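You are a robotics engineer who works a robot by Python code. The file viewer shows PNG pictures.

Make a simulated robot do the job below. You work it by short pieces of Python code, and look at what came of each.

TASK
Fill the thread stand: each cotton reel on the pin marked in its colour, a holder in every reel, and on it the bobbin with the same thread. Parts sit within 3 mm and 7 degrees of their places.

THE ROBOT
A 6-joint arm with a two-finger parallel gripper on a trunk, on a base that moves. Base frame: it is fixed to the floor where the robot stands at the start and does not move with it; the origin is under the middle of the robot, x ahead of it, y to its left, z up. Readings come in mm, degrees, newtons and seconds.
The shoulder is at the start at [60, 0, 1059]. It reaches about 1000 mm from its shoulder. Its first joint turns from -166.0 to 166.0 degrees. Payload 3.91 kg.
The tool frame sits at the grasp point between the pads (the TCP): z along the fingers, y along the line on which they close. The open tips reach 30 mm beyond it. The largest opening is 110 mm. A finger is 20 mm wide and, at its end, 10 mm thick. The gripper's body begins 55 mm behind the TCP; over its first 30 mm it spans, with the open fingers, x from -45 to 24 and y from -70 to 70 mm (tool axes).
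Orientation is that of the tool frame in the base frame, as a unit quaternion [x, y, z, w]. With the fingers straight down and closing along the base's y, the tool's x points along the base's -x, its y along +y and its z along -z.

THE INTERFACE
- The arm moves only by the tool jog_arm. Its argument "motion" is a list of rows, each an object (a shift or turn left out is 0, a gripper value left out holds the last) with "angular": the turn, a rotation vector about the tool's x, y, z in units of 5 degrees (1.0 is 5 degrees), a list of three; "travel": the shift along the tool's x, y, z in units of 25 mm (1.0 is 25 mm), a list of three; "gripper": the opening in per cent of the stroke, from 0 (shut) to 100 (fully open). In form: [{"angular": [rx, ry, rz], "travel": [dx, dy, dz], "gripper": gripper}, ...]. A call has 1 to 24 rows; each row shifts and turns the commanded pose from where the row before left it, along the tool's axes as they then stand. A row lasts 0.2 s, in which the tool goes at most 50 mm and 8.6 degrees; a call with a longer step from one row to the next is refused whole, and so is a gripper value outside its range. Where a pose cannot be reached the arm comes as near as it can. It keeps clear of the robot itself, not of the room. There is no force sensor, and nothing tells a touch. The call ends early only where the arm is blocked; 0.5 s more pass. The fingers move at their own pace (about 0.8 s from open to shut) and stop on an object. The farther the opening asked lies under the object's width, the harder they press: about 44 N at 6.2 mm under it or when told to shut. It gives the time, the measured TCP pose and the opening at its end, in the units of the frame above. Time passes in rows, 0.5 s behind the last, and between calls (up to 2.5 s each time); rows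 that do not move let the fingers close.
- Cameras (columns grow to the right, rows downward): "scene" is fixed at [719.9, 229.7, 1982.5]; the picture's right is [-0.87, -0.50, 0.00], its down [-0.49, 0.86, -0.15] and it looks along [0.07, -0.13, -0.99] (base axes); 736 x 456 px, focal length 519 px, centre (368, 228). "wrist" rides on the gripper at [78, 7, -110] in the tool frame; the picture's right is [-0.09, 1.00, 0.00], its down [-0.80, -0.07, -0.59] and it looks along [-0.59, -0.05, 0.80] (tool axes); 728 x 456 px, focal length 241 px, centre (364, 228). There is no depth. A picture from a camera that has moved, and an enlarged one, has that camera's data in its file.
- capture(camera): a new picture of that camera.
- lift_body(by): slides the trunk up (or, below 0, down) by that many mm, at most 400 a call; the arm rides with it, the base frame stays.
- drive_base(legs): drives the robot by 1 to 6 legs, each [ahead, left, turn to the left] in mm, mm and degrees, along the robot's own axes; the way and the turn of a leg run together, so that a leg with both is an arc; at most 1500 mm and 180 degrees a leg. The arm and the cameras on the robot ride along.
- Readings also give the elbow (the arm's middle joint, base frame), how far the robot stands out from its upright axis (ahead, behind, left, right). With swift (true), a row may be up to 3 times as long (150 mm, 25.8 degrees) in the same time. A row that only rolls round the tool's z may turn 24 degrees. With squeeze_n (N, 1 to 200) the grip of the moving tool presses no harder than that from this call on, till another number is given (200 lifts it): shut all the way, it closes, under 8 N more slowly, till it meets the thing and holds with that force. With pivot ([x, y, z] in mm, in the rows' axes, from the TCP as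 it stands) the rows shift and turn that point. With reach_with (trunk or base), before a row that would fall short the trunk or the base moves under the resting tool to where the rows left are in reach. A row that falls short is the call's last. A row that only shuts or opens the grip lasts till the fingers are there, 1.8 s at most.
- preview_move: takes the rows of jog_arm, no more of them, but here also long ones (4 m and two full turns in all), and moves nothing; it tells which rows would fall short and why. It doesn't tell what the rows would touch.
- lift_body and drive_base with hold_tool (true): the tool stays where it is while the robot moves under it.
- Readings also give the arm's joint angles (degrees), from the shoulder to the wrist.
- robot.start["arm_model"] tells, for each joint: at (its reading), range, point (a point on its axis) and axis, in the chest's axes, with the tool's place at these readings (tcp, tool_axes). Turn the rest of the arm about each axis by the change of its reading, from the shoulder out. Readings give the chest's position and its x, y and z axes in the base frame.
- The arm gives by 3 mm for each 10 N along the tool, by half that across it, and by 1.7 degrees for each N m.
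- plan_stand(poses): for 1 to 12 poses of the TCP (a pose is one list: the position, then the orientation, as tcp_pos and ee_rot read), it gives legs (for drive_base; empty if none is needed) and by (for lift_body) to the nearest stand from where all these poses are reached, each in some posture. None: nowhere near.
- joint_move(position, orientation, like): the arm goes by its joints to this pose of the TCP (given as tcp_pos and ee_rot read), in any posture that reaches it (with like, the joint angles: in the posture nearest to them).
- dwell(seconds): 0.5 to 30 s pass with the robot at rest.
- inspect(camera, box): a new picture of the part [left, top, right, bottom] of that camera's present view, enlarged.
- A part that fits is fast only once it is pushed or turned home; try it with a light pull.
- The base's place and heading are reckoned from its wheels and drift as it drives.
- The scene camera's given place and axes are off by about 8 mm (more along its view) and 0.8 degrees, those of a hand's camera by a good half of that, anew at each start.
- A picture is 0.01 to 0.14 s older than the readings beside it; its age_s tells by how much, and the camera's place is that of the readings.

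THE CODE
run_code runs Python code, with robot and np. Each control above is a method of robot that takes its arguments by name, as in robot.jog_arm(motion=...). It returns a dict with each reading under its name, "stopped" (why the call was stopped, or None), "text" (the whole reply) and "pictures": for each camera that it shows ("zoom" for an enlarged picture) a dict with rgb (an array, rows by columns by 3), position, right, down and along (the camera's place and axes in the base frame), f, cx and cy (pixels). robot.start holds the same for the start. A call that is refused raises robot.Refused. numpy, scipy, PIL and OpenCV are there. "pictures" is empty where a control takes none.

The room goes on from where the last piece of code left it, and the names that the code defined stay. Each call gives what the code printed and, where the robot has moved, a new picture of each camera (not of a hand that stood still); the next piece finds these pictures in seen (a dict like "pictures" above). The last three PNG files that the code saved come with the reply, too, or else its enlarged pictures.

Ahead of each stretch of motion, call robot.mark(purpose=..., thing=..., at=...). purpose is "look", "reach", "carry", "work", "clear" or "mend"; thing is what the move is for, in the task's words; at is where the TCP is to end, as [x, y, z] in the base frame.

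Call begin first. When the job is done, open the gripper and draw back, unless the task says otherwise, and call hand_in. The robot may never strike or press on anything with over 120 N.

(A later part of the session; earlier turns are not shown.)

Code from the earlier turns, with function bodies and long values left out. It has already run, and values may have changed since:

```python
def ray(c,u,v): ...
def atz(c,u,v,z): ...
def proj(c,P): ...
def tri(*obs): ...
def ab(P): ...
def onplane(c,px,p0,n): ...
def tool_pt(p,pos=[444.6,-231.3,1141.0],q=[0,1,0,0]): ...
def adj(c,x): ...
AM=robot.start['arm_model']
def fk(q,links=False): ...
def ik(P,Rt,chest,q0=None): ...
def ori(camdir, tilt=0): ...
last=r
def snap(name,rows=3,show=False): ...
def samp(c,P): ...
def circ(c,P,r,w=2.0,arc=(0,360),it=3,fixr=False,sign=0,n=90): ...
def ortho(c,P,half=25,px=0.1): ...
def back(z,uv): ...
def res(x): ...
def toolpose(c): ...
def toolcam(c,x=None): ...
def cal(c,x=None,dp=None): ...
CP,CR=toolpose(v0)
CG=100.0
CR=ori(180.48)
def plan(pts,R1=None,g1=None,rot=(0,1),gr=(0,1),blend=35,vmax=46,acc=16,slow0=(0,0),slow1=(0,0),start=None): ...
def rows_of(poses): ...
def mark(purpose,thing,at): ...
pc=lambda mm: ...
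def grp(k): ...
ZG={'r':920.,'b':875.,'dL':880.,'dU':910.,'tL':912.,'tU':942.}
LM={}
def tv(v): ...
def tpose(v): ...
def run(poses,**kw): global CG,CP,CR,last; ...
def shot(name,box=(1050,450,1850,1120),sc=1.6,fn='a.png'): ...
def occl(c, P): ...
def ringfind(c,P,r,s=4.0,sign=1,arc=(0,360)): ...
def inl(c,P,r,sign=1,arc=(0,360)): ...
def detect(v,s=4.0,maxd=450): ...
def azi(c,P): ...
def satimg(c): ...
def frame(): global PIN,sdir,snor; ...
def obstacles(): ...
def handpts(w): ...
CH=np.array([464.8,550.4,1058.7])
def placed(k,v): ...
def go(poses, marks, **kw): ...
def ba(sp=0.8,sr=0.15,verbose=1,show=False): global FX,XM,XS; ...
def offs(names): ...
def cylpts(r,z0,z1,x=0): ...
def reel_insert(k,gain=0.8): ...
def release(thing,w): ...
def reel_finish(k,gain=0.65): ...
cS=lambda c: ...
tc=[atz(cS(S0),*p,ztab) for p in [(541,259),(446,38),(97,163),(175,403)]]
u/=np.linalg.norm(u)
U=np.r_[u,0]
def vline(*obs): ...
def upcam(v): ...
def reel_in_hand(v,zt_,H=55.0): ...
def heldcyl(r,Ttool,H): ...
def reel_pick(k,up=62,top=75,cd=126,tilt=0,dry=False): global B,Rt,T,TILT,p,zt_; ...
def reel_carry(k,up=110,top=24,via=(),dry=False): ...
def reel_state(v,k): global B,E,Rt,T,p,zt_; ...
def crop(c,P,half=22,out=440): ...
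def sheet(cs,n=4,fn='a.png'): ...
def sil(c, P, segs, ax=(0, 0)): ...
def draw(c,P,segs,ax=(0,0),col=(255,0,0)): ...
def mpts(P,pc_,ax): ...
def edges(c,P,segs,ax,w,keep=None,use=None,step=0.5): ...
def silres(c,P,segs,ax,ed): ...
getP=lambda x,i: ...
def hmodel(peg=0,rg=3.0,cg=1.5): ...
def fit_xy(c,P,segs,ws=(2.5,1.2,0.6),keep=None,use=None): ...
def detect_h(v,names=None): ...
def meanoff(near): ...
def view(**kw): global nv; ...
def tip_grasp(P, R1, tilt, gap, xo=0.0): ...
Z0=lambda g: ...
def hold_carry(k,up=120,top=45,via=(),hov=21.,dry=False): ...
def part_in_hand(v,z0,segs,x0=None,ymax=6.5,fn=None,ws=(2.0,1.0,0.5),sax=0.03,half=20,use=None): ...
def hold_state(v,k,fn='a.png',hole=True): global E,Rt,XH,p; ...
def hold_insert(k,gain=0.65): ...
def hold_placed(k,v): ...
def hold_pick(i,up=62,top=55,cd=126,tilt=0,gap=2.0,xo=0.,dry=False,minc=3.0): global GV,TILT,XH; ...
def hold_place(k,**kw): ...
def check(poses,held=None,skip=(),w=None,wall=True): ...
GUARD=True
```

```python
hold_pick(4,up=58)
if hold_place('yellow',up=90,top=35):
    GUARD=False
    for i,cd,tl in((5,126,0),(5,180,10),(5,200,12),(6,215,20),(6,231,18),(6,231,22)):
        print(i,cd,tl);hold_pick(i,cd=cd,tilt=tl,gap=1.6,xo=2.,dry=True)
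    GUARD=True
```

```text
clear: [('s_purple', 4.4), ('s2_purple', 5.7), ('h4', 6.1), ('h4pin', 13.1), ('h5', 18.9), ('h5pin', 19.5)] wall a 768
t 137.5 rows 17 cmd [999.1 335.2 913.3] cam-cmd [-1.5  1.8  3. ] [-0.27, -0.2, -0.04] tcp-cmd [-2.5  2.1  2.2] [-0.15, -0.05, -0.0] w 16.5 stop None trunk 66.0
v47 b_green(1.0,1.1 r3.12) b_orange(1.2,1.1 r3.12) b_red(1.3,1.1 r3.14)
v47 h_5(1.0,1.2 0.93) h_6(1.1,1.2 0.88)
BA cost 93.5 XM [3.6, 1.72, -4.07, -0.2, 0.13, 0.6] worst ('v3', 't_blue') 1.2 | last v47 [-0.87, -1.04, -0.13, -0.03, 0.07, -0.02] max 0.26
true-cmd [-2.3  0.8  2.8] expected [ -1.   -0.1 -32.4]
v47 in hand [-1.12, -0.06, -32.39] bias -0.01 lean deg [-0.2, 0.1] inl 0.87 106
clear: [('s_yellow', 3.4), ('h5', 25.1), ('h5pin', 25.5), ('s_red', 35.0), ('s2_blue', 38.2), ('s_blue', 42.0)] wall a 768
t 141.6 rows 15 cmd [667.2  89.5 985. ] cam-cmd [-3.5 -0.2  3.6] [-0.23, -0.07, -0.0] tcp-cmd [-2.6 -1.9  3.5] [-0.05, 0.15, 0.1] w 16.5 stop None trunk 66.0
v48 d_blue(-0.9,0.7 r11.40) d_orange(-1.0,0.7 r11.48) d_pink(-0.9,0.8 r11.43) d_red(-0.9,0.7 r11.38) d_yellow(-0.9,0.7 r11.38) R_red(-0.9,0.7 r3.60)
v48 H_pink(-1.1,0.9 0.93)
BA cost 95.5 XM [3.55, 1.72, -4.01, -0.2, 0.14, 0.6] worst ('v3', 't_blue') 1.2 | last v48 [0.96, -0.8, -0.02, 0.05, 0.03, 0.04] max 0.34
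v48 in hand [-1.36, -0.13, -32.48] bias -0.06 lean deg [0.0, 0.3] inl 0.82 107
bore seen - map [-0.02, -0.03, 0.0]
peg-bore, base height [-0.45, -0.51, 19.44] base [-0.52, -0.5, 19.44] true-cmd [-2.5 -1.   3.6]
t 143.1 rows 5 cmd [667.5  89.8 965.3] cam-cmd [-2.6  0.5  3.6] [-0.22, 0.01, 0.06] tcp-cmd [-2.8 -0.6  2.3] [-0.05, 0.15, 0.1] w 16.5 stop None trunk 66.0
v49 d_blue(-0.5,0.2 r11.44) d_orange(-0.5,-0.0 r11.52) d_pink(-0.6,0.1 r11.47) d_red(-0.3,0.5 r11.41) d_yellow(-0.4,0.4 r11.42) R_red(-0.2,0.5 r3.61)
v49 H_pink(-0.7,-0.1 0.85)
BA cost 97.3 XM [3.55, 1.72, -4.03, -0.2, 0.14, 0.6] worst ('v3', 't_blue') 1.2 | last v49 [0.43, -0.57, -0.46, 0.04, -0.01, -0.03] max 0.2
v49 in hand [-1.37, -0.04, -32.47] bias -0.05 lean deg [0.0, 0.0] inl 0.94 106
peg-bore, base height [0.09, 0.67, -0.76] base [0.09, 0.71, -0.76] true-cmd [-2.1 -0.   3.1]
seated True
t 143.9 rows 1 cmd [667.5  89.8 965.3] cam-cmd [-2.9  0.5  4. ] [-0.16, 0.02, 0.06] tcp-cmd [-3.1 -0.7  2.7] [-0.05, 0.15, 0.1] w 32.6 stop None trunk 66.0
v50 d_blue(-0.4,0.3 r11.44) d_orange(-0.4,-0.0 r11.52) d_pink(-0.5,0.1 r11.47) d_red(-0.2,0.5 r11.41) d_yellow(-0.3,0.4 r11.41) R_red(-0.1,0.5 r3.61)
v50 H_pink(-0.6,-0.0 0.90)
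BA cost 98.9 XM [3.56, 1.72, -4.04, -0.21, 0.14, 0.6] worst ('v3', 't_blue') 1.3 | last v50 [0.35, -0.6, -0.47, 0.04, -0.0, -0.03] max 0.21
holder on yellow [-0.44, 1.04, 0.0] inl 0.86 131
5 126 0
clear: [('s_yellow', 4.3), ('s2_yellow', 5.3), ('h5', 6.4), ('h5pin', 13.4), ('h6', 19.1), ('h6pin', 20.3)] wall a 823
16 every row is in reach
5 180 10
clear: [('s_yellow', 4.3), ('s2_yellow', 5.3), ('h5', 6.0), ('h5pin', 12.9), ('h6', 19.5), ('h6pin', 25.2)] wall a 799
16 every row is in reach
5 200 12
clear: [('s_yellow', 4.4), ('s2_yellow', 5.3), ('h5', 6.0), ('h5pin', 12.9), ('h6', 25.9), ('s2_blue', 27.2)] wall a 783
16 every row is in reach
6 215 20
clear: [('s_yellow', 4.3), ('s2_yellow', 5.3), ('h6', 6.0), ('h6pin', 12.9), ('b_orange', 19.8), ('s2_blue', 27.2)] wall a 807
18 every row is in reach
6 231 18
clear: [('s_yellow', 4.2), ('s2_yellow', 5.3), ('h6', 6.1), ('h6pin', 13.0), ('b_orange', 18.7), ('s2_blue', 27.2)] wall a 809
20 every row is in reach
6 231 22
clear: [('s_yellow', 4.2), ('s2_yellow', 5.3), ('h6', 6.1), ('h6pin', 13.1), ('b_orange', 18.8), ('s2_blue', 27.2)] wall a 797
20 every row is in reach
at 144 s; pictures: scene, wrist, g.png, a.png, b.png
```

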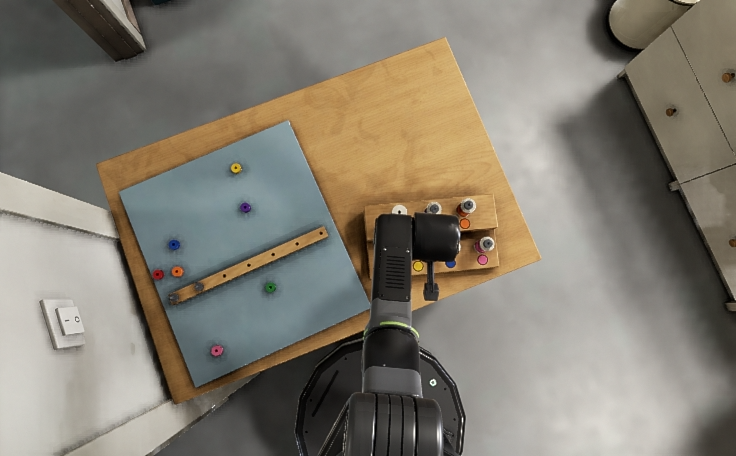

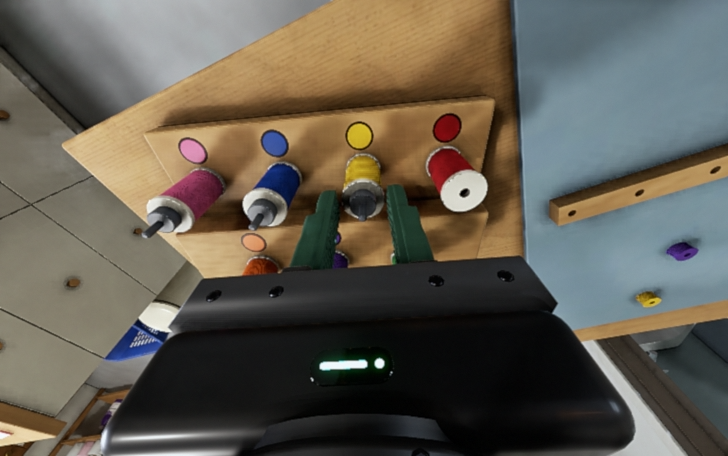

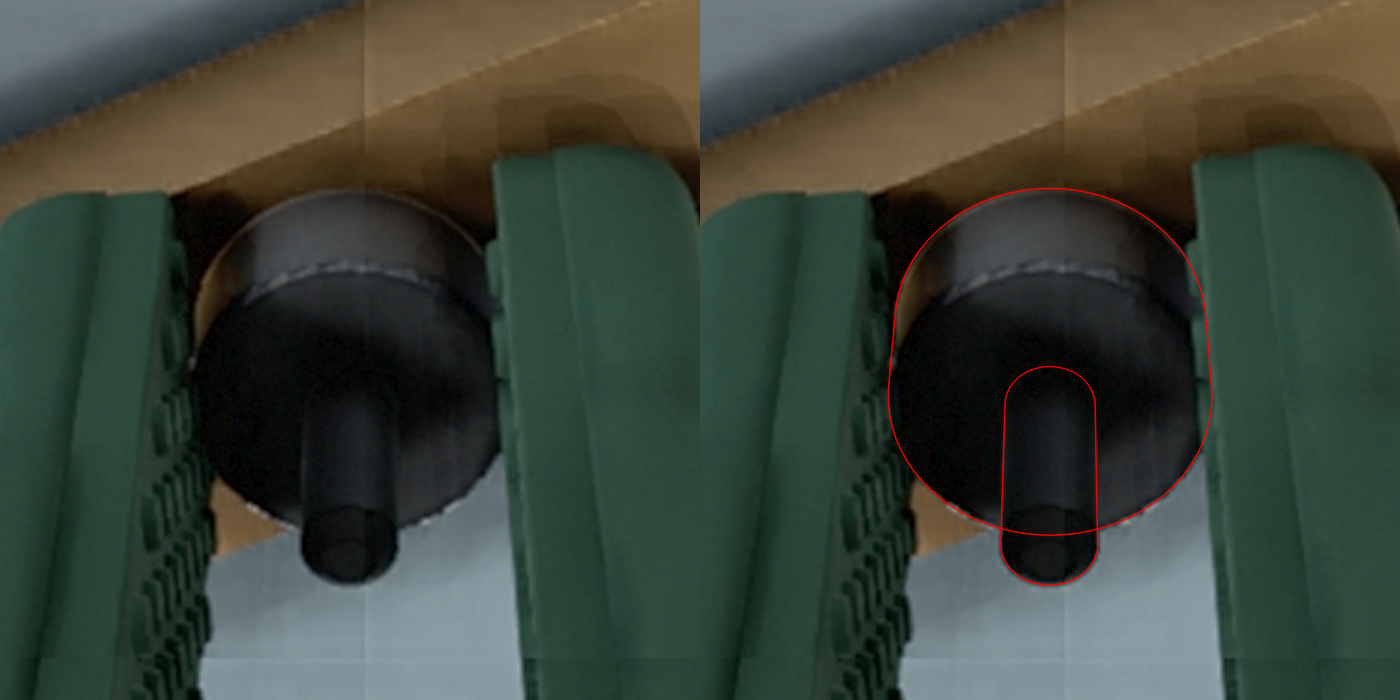

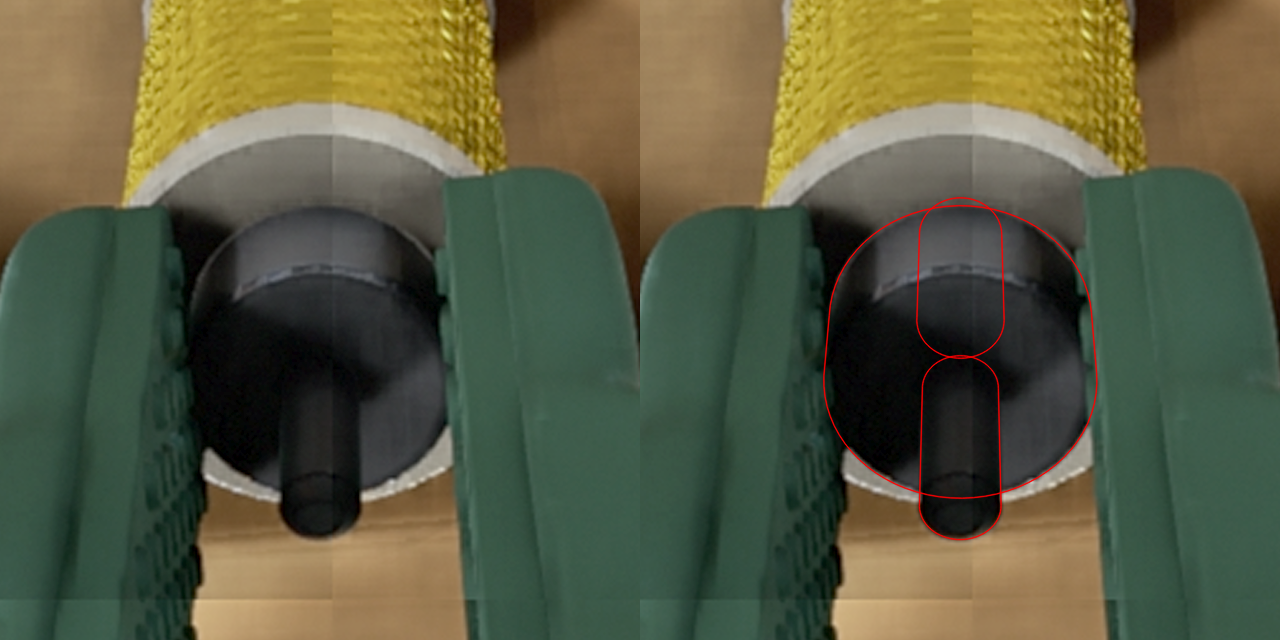

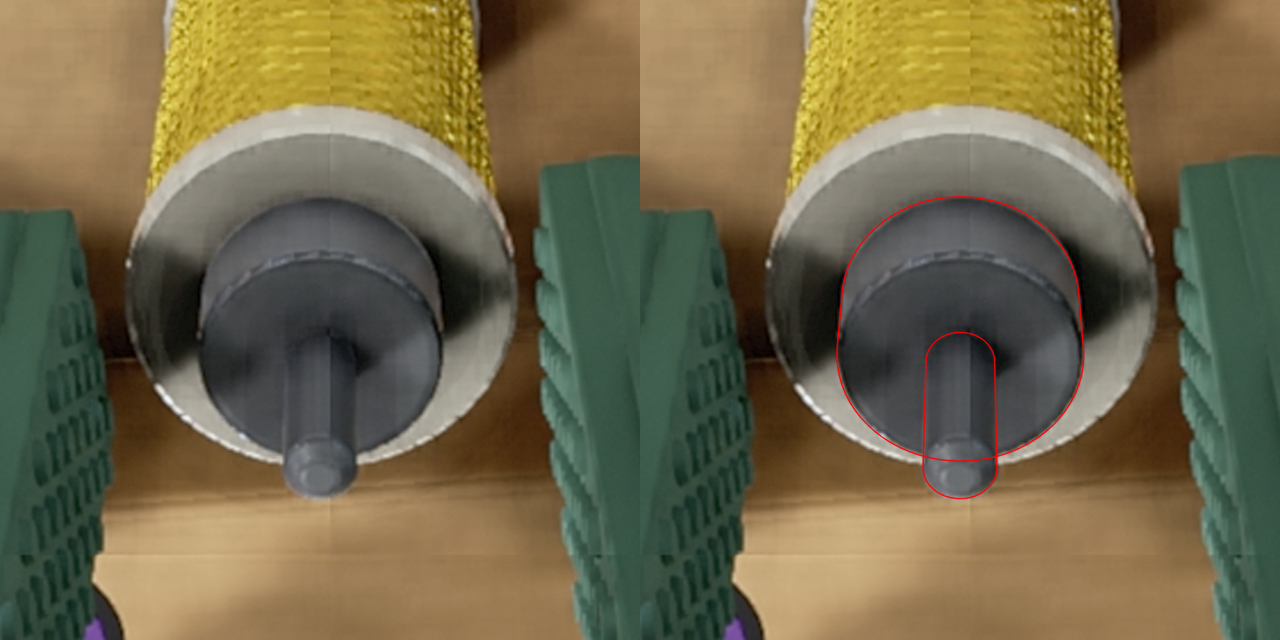

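```python
hold_pick(5,up=58,cd=180,tilt=10,gap=1.3,xo=1.)
hold_carry('green',up=105,top=25,hov=18.5,dry=True)
```

```text
clear: [('s_yellow', 4.3), ('s2_yellow', 5.3), ('h5', 5.9), ('h5pin', 12.9), ('h6', 20.2), ('h6pin', 26.1)] wall a 799
t 149.5 rows 17 cmd [1028.2  380.1  913.5] cam-cmd [-2.   1.4  2.7] [-0.03, 0.13, -0.22] tcp-cmd [-2.2  0.9  3.1] [0.01, 0.13, -0.11] w 16.6 stop None trunk 66.0
v51 b_orange(-0.0,0.6 r3.10) b_purple(0.1,0.0 r3.10) b_yellow(0.2,-0.2 r3.03)
v51 h_6(0.0,0.8 0.93)
BA cost 99.9 XM [3.63, 1.67, -4.1, -0.21, 0.14, 0.59] worst ('v3', 't_blue') 1.3 | last v51 [0.13, -0.6, -0.14, 0.06, -0.03, 0.02] max 0.3
true-cmd [-1.9  0.8  2.6] expected [ -4.2   0.4 -32.3]
v51 in hand [-3.68, -0.18, -32.36] bias 0.0 lean deg [0.3, 0.5] inl 0.89 122
clear: [('s_green', 3.2), ('h6', 24.4), ('h6pin', 29.3), ('s2_purple', 38.3), ('s_purple', 42.0), ('b_orange', 42.2)] wall a 799
at 149 s; pictures: scene, wrist, g.png
```

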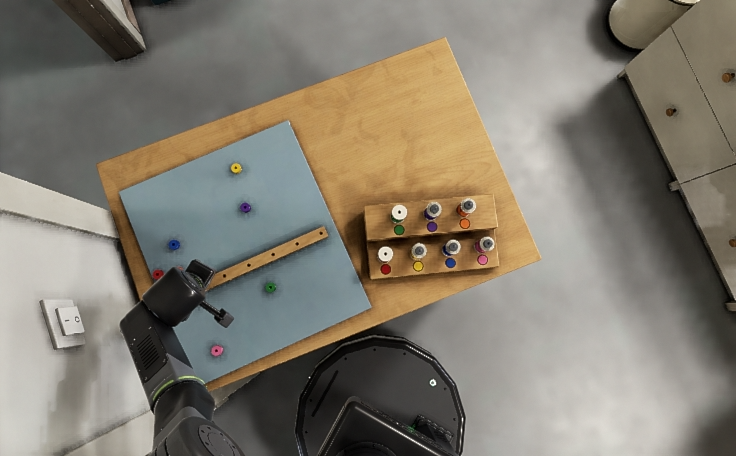

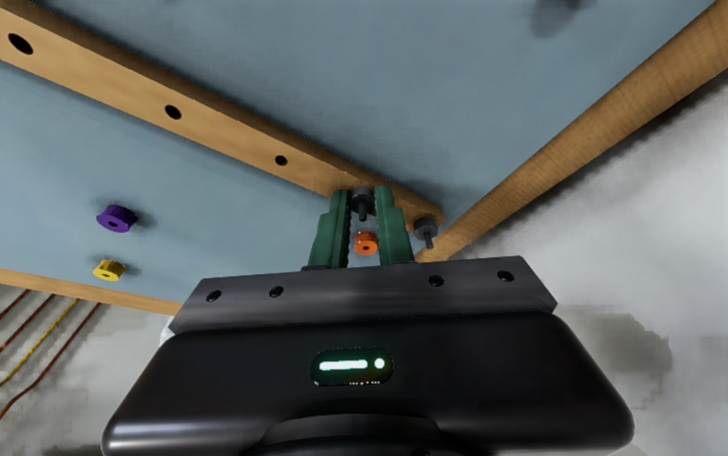

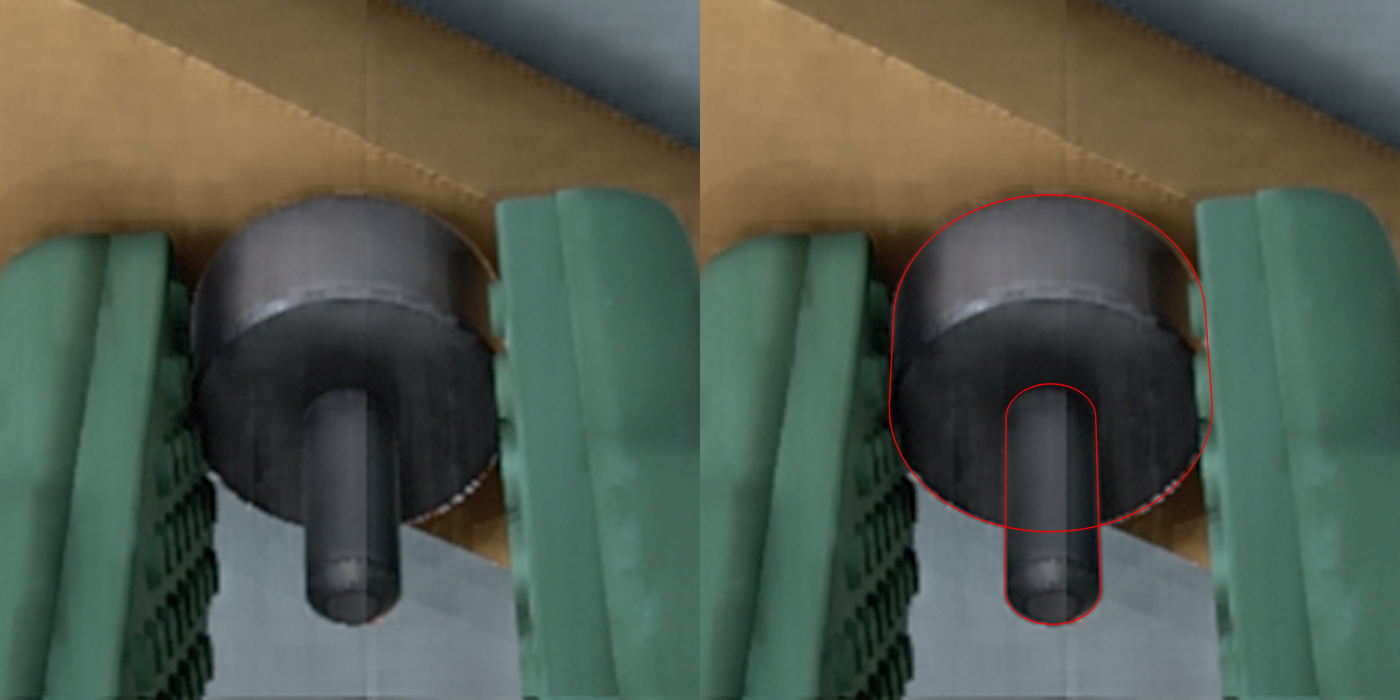

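```python
if hold_place('green',up=100,top=25):
    hold_pick(6,up=56,cd=220,tilt=21,gap=1.0,xo=3.,dry=True)
```

```text
clear: [('s_green', 3.2), ('h6', 24.4), ('h6pin', 29.3), ('s2_purple', 38.3), ('s_purple', 42.0), ('b_orange', 42.2)] wall a 799
t 153.6 rows 16 cmd [ 739.6   47.8 1014.6] cam-cmd [-2.7  0.   3.6] [-0.06, -0.17, 0.1] tcp-cmd [-2.5 -0.1  2.5] [-0.01, -0.16, 0.06] w 16.6 stop None trunk 66.0
v52 b_purple(0.9,0.7 r3.09) d_green(-0.1,0.1 r11.42) d_orange(-0.3,-0.1 r11.51) d_purple(-0.2,0.0 r11.45) R_red(-0.0,0.3 r3.63)
v52 H_pink(-0.6,-0.2 0.92) H_purple(-0.1,-0.2 0.97) H_yellow(-0.2,0.1 0.90)
BA cost 100.8 XM [3.62, 1.67, -4.06, -0.21, 0.14, 0.59] worst ('v3', 't_blue') 1.3 | last v52 [0.14, -0.23, -0.64, -0.07, -0.01, -0.02] max 0.23
v52 in hand [-3.61, -0.1, -32.38] bias -0.06 lean deg [-0.0, 0.2] inl 0.95 122
bore seen - map [-0.01, -0.01, 0.0]
peg-bore, base height [-0.39, 0.25, 18.52] base [-0.47, 0.25, 18.52] true-cmd [-2.5 -0.2  2.9]
t 155.1 rows 5 cmd [739.9  47.7 995.8] cam-cmd [-2.2 -0.8  3. ] [-0.06, -0.12, 0.03] tcp-cmd [-2.4 -2.1  2.1] [-0.01, -0.16, 0.06] w 16.6 stop None trunk 66.0
v53 b_purple(-0.7,-0.3 r3.08) d_green(-0.5,0.0 r11.38) d_orange(-0.6,0.2 r11.48) d_purple(-0.6,0.1 r11.42) R_red(-0.4,-0.1 r3.63)
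v53 H_orange(-0.6,0.1 0.93) H_blue(-0.6,-0.0 0.88) H_purple(-0.5,0.1 0.91) H_yellow(-0.4,0.0 0.91)
BA cost 104.0 XM [3.61, 1.67, -4.06, -0.21, 0.14, 0.59] worst ('v3', 't_blue') 1.3 | last v53 [0.46, 0.08, 0.03, -0.05, -0.04, 0.06] max 0.48
v53 in hand [-3.63, -0.09, -32.38] bias -0.06 lean deg [0.0, 0.2] inl 1.0 122
peg-bore, base height [0.66, -0.41, -0.13] base [0.59, -0.41, -0.13] true-cmd [-1.7 -0.7  3.1]
seated True
t 155.6 rows 1 cmd [739.9  47.7 995.8] cam-cmd [-2.5 -1.1  3.3] [0.01, -0.11, 0.02] tcp-cmd [-2.7 -2.3  2.3] [0.04, -0.06, 0.05] w 31.8 stop None trunk 66.0
v54 b_purple(-0.6,-0.5 r3.07) d_green(-0.5,-0.2 r11.39) d_orange(-0.6,-0.0 r11.48) d_purple(-0.5,-0.1 r11.42) R_red(-0.4,-0.2 r3.63)
v54 H_orange(-0.6,-0.2 0.87) H_blue(-0.6,-0.2 0.86) H_purple(-0.5,-0.2 0.95) H_yellow(-0.4,-0.1 0.87)
BA cost 106.9 XM [3.61, 1.67, -4.08, -0.21, 0.14, 0.59] worst ('v3', 't_blue') 1.3 | last v54 [0.42, 0.2, -0.04, -0.03, -0.04, 0.06] max 0.3
holder on green [0.17, -0.37, 0.0] inl 0.89 140
clear: [('s_green', 4.5), ('s2_green', 5.5), ('h6', 6.1), ('h6pin', 13.0), ('b_orange', 18.9), ('s2_purple', 26.9)] wall a 804
18 every row is in reach
at 156 s; pictures: scene, wrist, a.png, b.png
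```

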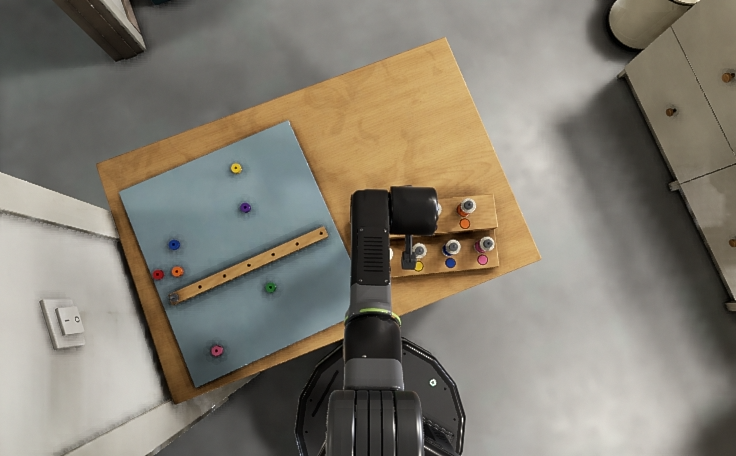

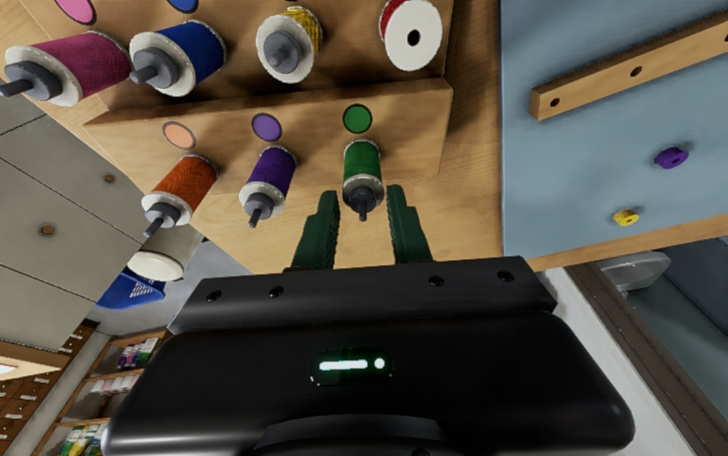

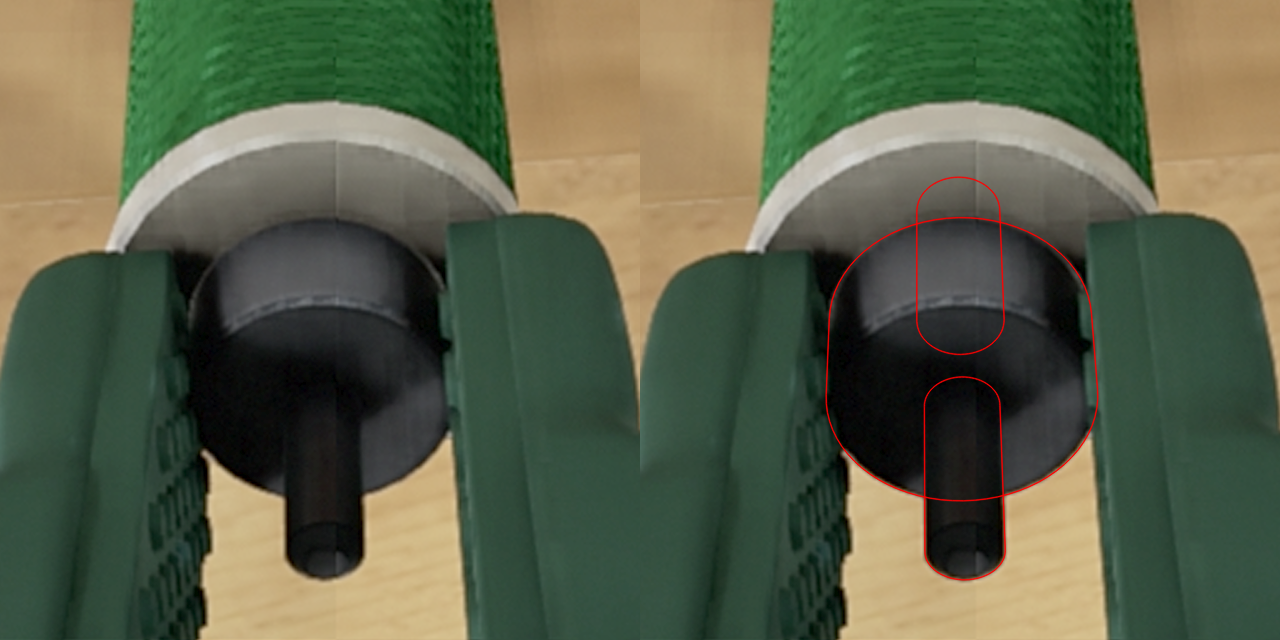

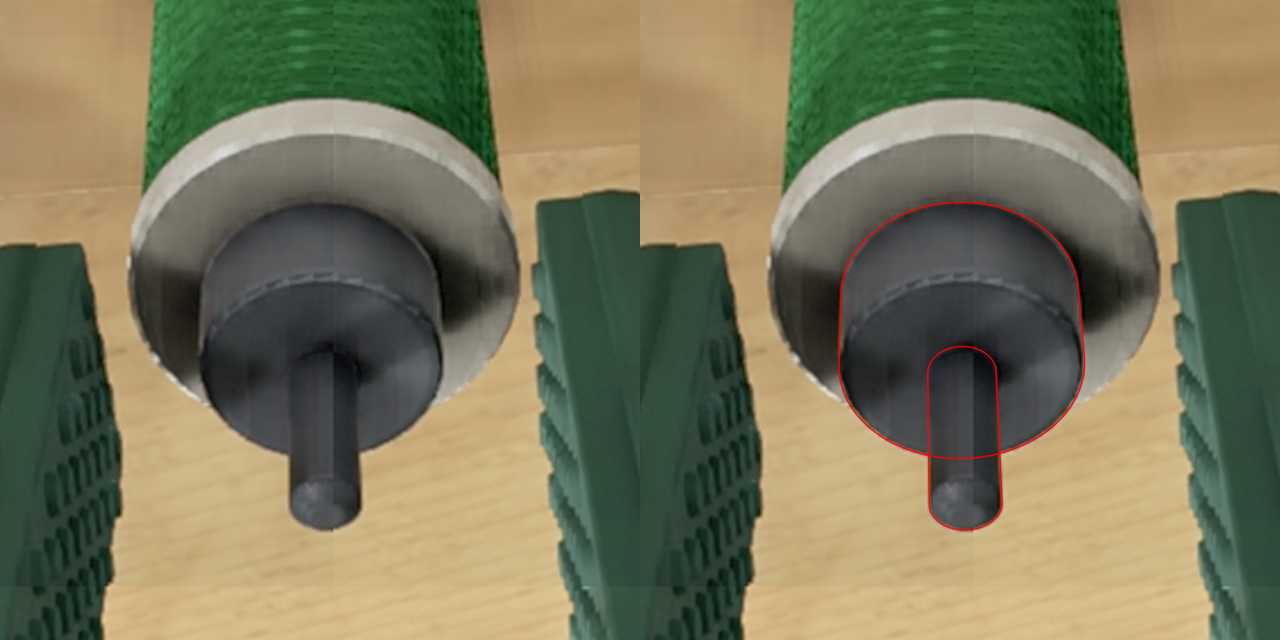

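```python
hold_pick(6,up=56,cd=220,tilt=21,gap=1.2,xo=3.)
hold_carry('red',up=80,top=25,hov=18.5,dry=True)
```

```text
clear: [('s_green', 4.5), ('s2_green', 5.5), ('h6', 6.1), ('h6pin', 13.0), ('b_orange', 18.9), ('s2_purple', 26.9)] wall a 804
t 161.3 rows 19 cmd [1059.2  420.2  913.8] cam-cmd [-0.7  0.8  3.5] [0.33, 0.12, -0.07] tcp-cmd [-1.6 -0.2  2.6] [0.17, 0.09, 0.0] w 16.9 stop None trunk 66.0
v55 b_blue(1.4,0.2 r3.14) b_orange(1.2,0.4 r3.14) b_pink(0.4,1.1 r3.17) b_red(1.3,0.5 r3.13)
BA cost 108.2 XM [3.61, 1.68, -4.08, -0.21, 0.14, 0.59] worst ('v3', 't_blue') 1.3 | last v55 [-0.58, -0.33, -0.59, 0.02, -0.04, 0.03] max 0.17
true-cmd [-1.2  0.5  2.9] expected [ -7.2  -0.2 -33. ]
v55 in hand [-7.99, -0.02, -33.03] bias 0.01 lean deg [-0.2, -0.1] inl 1.0 139
clear: [('s_red', 3.3), ('b_orange', 27.0), ('b_red', 35.3), ('s2_yellow', 39.2), ('s_yellow', 42.1), ('s_green', 53.8)] wall a 805
at 161 s; pictures: scene, wrist, g.png
```

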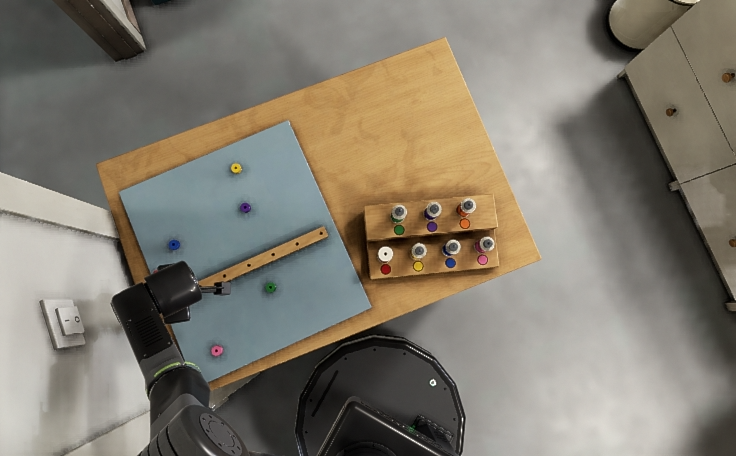

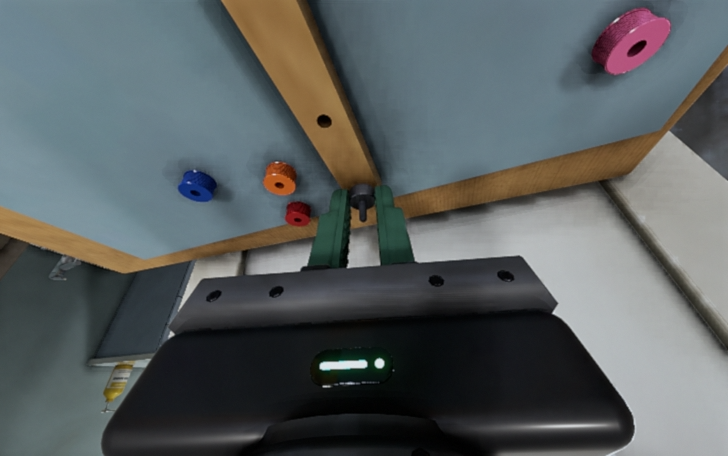

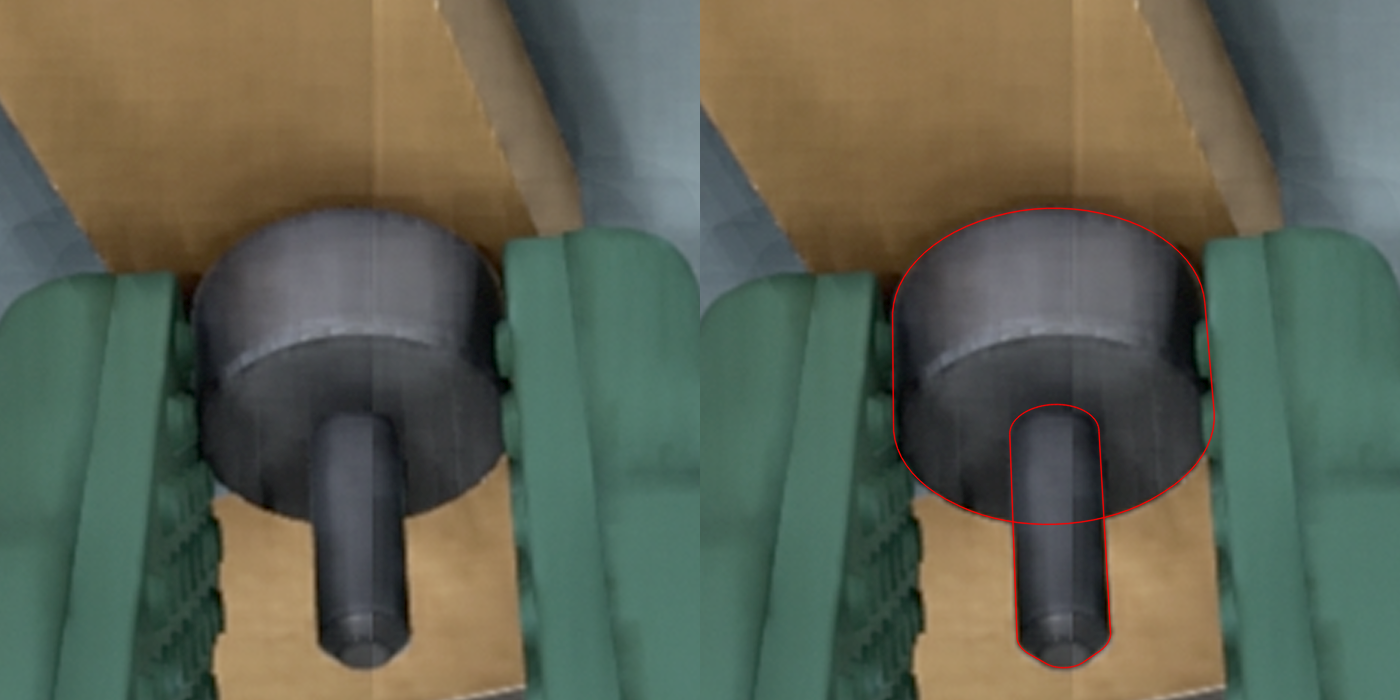

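```python
v=hold_carry('red',up=80,top=25,hov=18.5);hold_state(v,'red')
```

```text
clear: [('s_red', 3.3), ('b_orange', 27.0), ('b_red', 35.3), ('s2_yellow', 39.2), ('s_yellow', 42.1), ('s_green', 53.8)] wall a 805
t 166.1 rows 18 cmd [720.  135.7 985.3] cam-cmd [-3.2 -0.   4. ] [-0.19, -0.03, 0.01] tcp-cmd [-2.2 -0.5  3.8] [-0.1, 0.09, -0.09] w 16.9 stop None trunk 66.0
v56 b_purple(1.2,0.0 r3.05) d_blue(-0.5,-0.3 r11.54) d_pink(-0.7,-0.4 r11.51) d_purple(-0.3,-0.6 r11.48) d_red(-0.1,-0.0 r11.43) d_yellow(-0.3,-0.1 r11.46) R_red(0.1,-0.2 r3.61)
v56 H_pink(-0.9,-0.9 0.91) H_blue(-0.6,-0.6 0.90)
BA cost 109.5 XM [3.62, 1.68, -4.09, -0.21, 0.14, 0.6] worst ('v3', 't_blue') 1.3 | last v56 [0.32, -0.36, -0.62, 0.04, 0.03, 0.02] max 0.35
v56 in hand [-8.02, -0.05, -33.02] bias -0.03 lean deg [-0.4, 0.0] inl 0.89 138
bore seen - map [0.03, -0.02, 0.0]
peg-bore, base height [-0.83, 0.11, 18.91] base [-0.78, 0.07, 18.91] true-cmd [-2.9 -0.4  3.4]
at 166 s; pictures: scene, wrist, a.png
```

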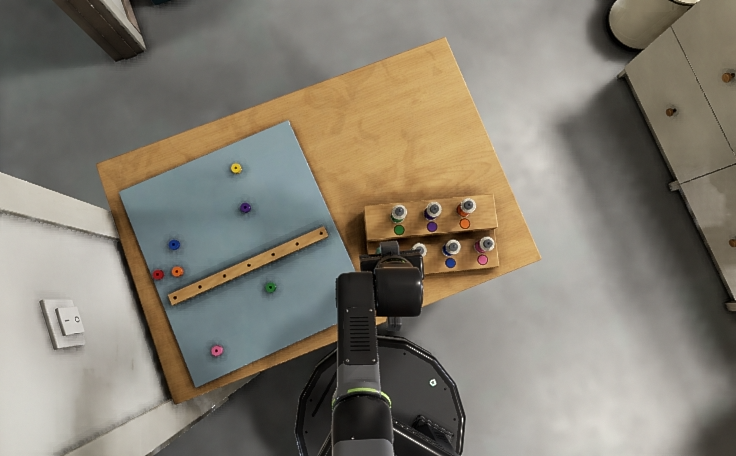

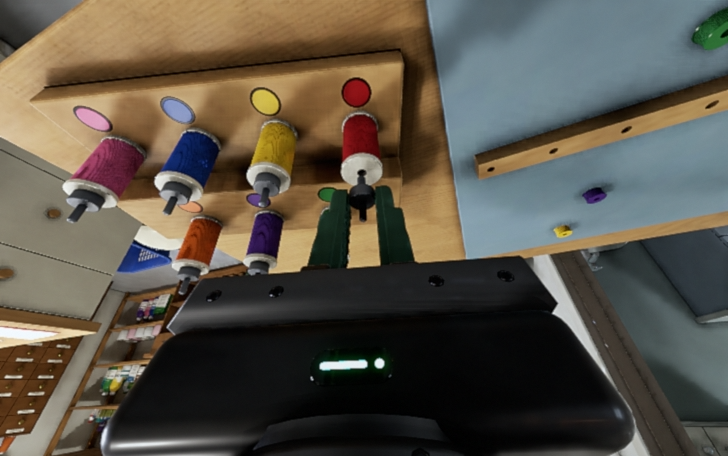

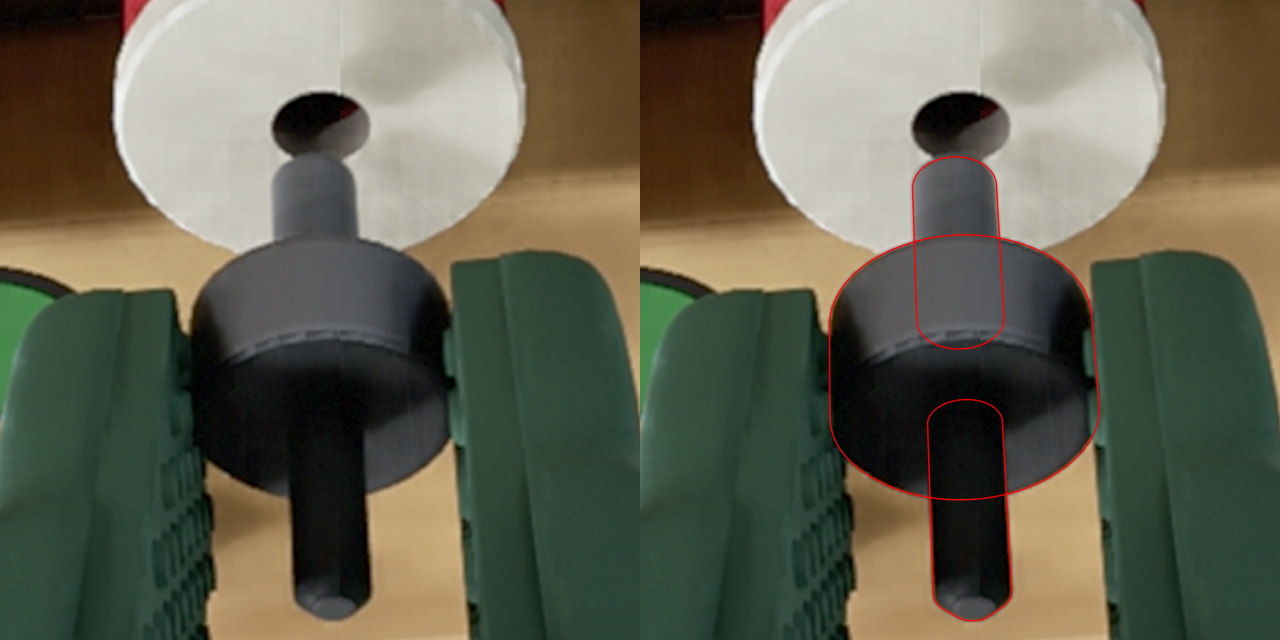

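```python
E=E+[-0.2,0.3,0]
if hold_insert('red',gain=0.6):
    release('holder',32);v=view(fn='b.png');hold_placed('red',v)
```

```text
t 167.3 rows 5 cmd [720.6 135.4 966.1] cam-cmd [-2.7 -0.8  3.2] [-0.13, -0.03, 0.03] tcp-cmd [-3.8 -0.4  3.7] [-0.1, 0.09, -0.09] w 16.9 stop None trunk 66.0
v57 b_purple(-0.2,0.1 r3.02) d_blue(-0.2,0.2 r11.48) d_pink(-0.2,0.4 r11.46) d_red(-0.2,0.2 r11.40) d_yellow(-0.2,0.2 r11.43)
v57 H_pink(-0.2,0.3 0.94) H_blue(-0.2,0.3 0.97) H_yellow(-0.3,0.1 0.91)
BA cost 111.4 XM [3.61, 1.68, -3.98, -0.21, 0.14, 0.59] worst ('v3', 't_blue') 1.3 | last v57 [0.2, -0.07, 0.01, -0.03, -0.0, 0.02] max 0.41
v57 in hand [-8.0, -0.07, -33.12] bias -0.01 lean deg [-0.4, 0.1] inl 1.0 138
peg-bore, base height [0.24, -0.57, -0.45] base [0.27, -0.61, -0.45] true-cmd [-2.5 -0.8  3.2]
seated True
t 168.1 rows 1 cmd [720.6 135.4 966.1] cam-cmd [-2.7 -0.9  3. ] [-0.07, -0.0, 0.02] tcp-cmd [-3.7 -0.4  3.4] [-0.1, 0.09, -0.09] w 31.8 stop None trunk 66.0
v58 b_purple(-0.2,-0.0 r3.02) d_blue(-0.2,0.0 r11.49) d_pink(-0.2,0.1 r11.46) d_red(-0.2,0.0 r11.40) d_yellow(-0.2,0.0 r11.43)
v58 H_pink(-0.2,0.1 0.97) H_blue(-0.2,0.1 0.95) H_yellow(-0.3,-0.0 0.90)
BA cost 113.0 XM [3.6, 1.68, -3.89, -0.21, 0.14, 0.59] worst ('v3', 't_blue') 1.3 | last v58 [0.18, 0.04, -0.01, -0.03, -0.01, 0.02] max 0.26
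holder on red [0.31, 0.1, 0.0] inl 0.89 150
at 168 s; pictures: scene, wrist, a.png, b.png
```

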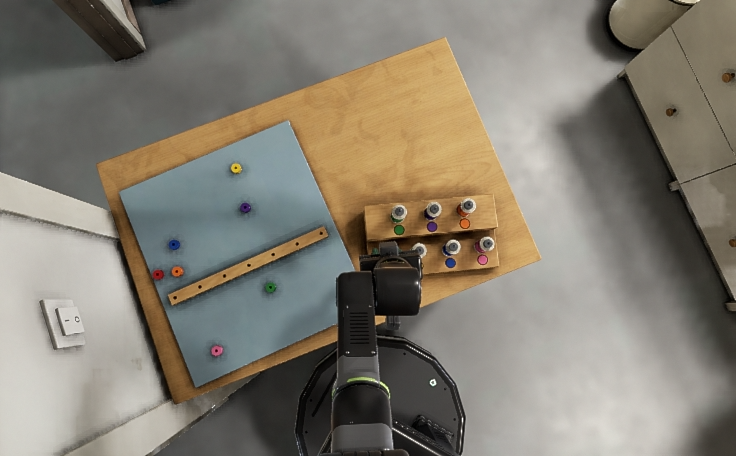

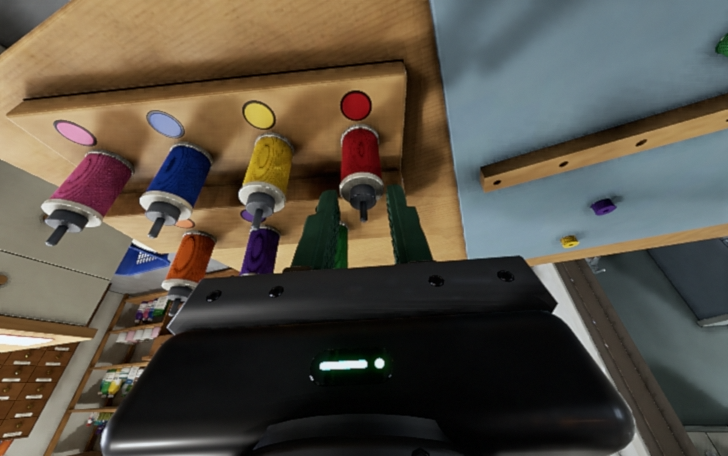

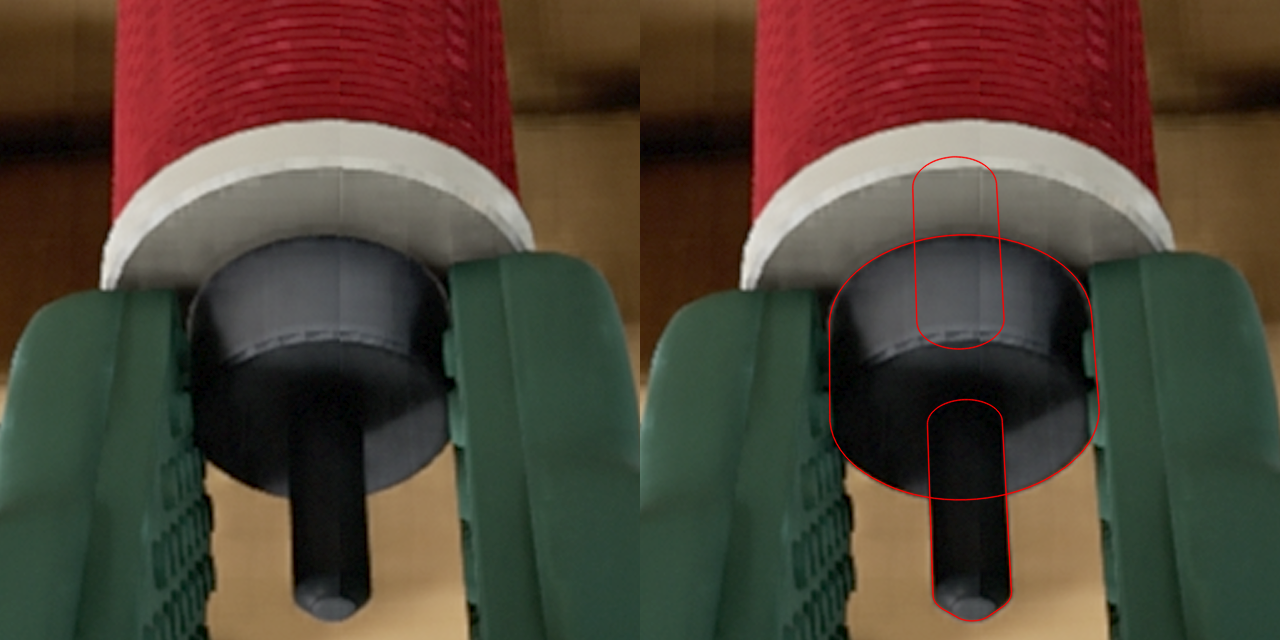

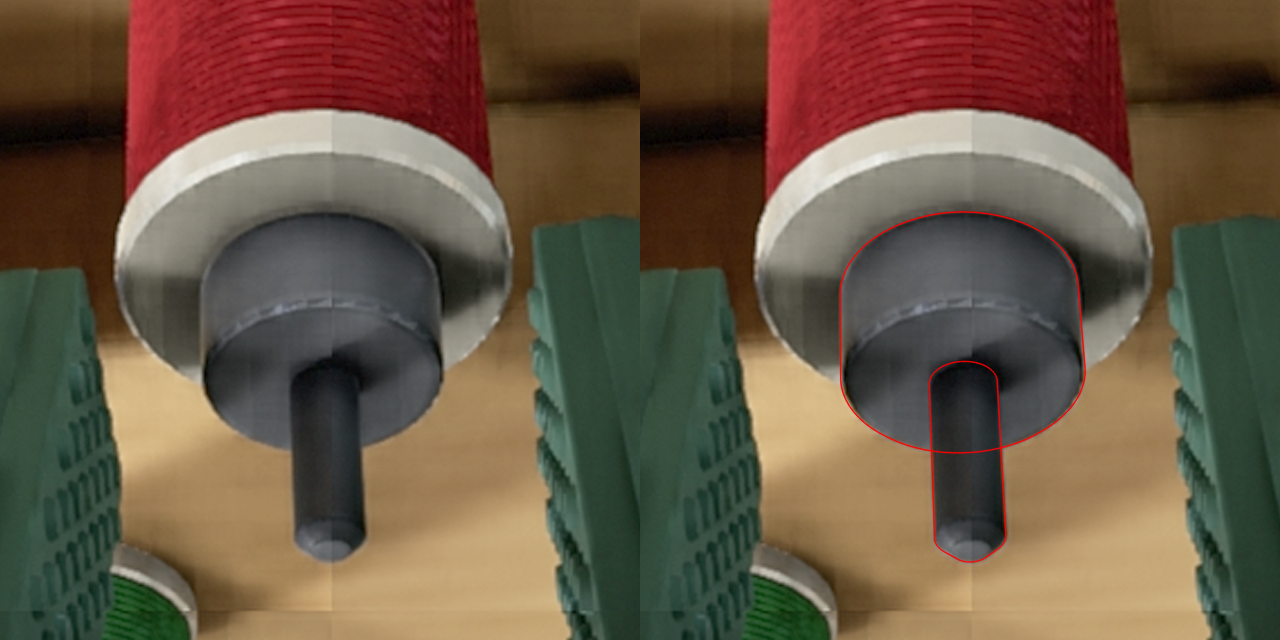

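```python
def bmodel(r=10.25,h=11.7): return [[(0,r),(-h,r)]]
BV=[('v55','pink'),('v55','blue'),('v55','orange'),('v55','red'),('v27','yellow'),('v7','purple'),('v2','green'),('v51','purple')]
cs=[crop(tv(v),LM['b_'+k]-[0,0,5],18) for v,k in BV]
for c in cs: c['rgb']=(255*(c['rgb']/255.)**0.75).astype(np.uint8)
sheet(cs+[draw(c,LM['b_'+k],bmodel(),col=(255,255,255)) for c,(v,k) in zip(cs,BV)])
print({g:round(float(z),2) for g,z in ZG.items()})
for k in PIN: print(k,np.round(LM['H_'+k]-PIN[k],2).tolist(),ab(LM['b_'+k]))
```

```text
{'r': 922.44, 'b': 879.18, 'dL': 881.63, 'dU': 911.58, 'tL': 914.45, 'tU': 944.63, 'RU': 966.5, 'RL': 936.57, 'h': 883.55, 'HL': 936.61, 'HU': 966.48}
red [-0.03, 0.57, 54.94] [787.1 265.3]
yellow [-0.29, 1.25, 54.98] [554.7 426.4]
blue [0.35, 0.45, 54.98] [735.3 314.2]
pink [-0.66, -0.1, 54.98] [721.4  69. ]
green [0.44, -0.36, 54.9] [571.6 152.8]
purple [-0.76, 0.77, 54.9] [564.7 336.1]
orange [0.57, 0.24, 54.9] [746.8 256.5]
at 168 s; pictures: a.png
```

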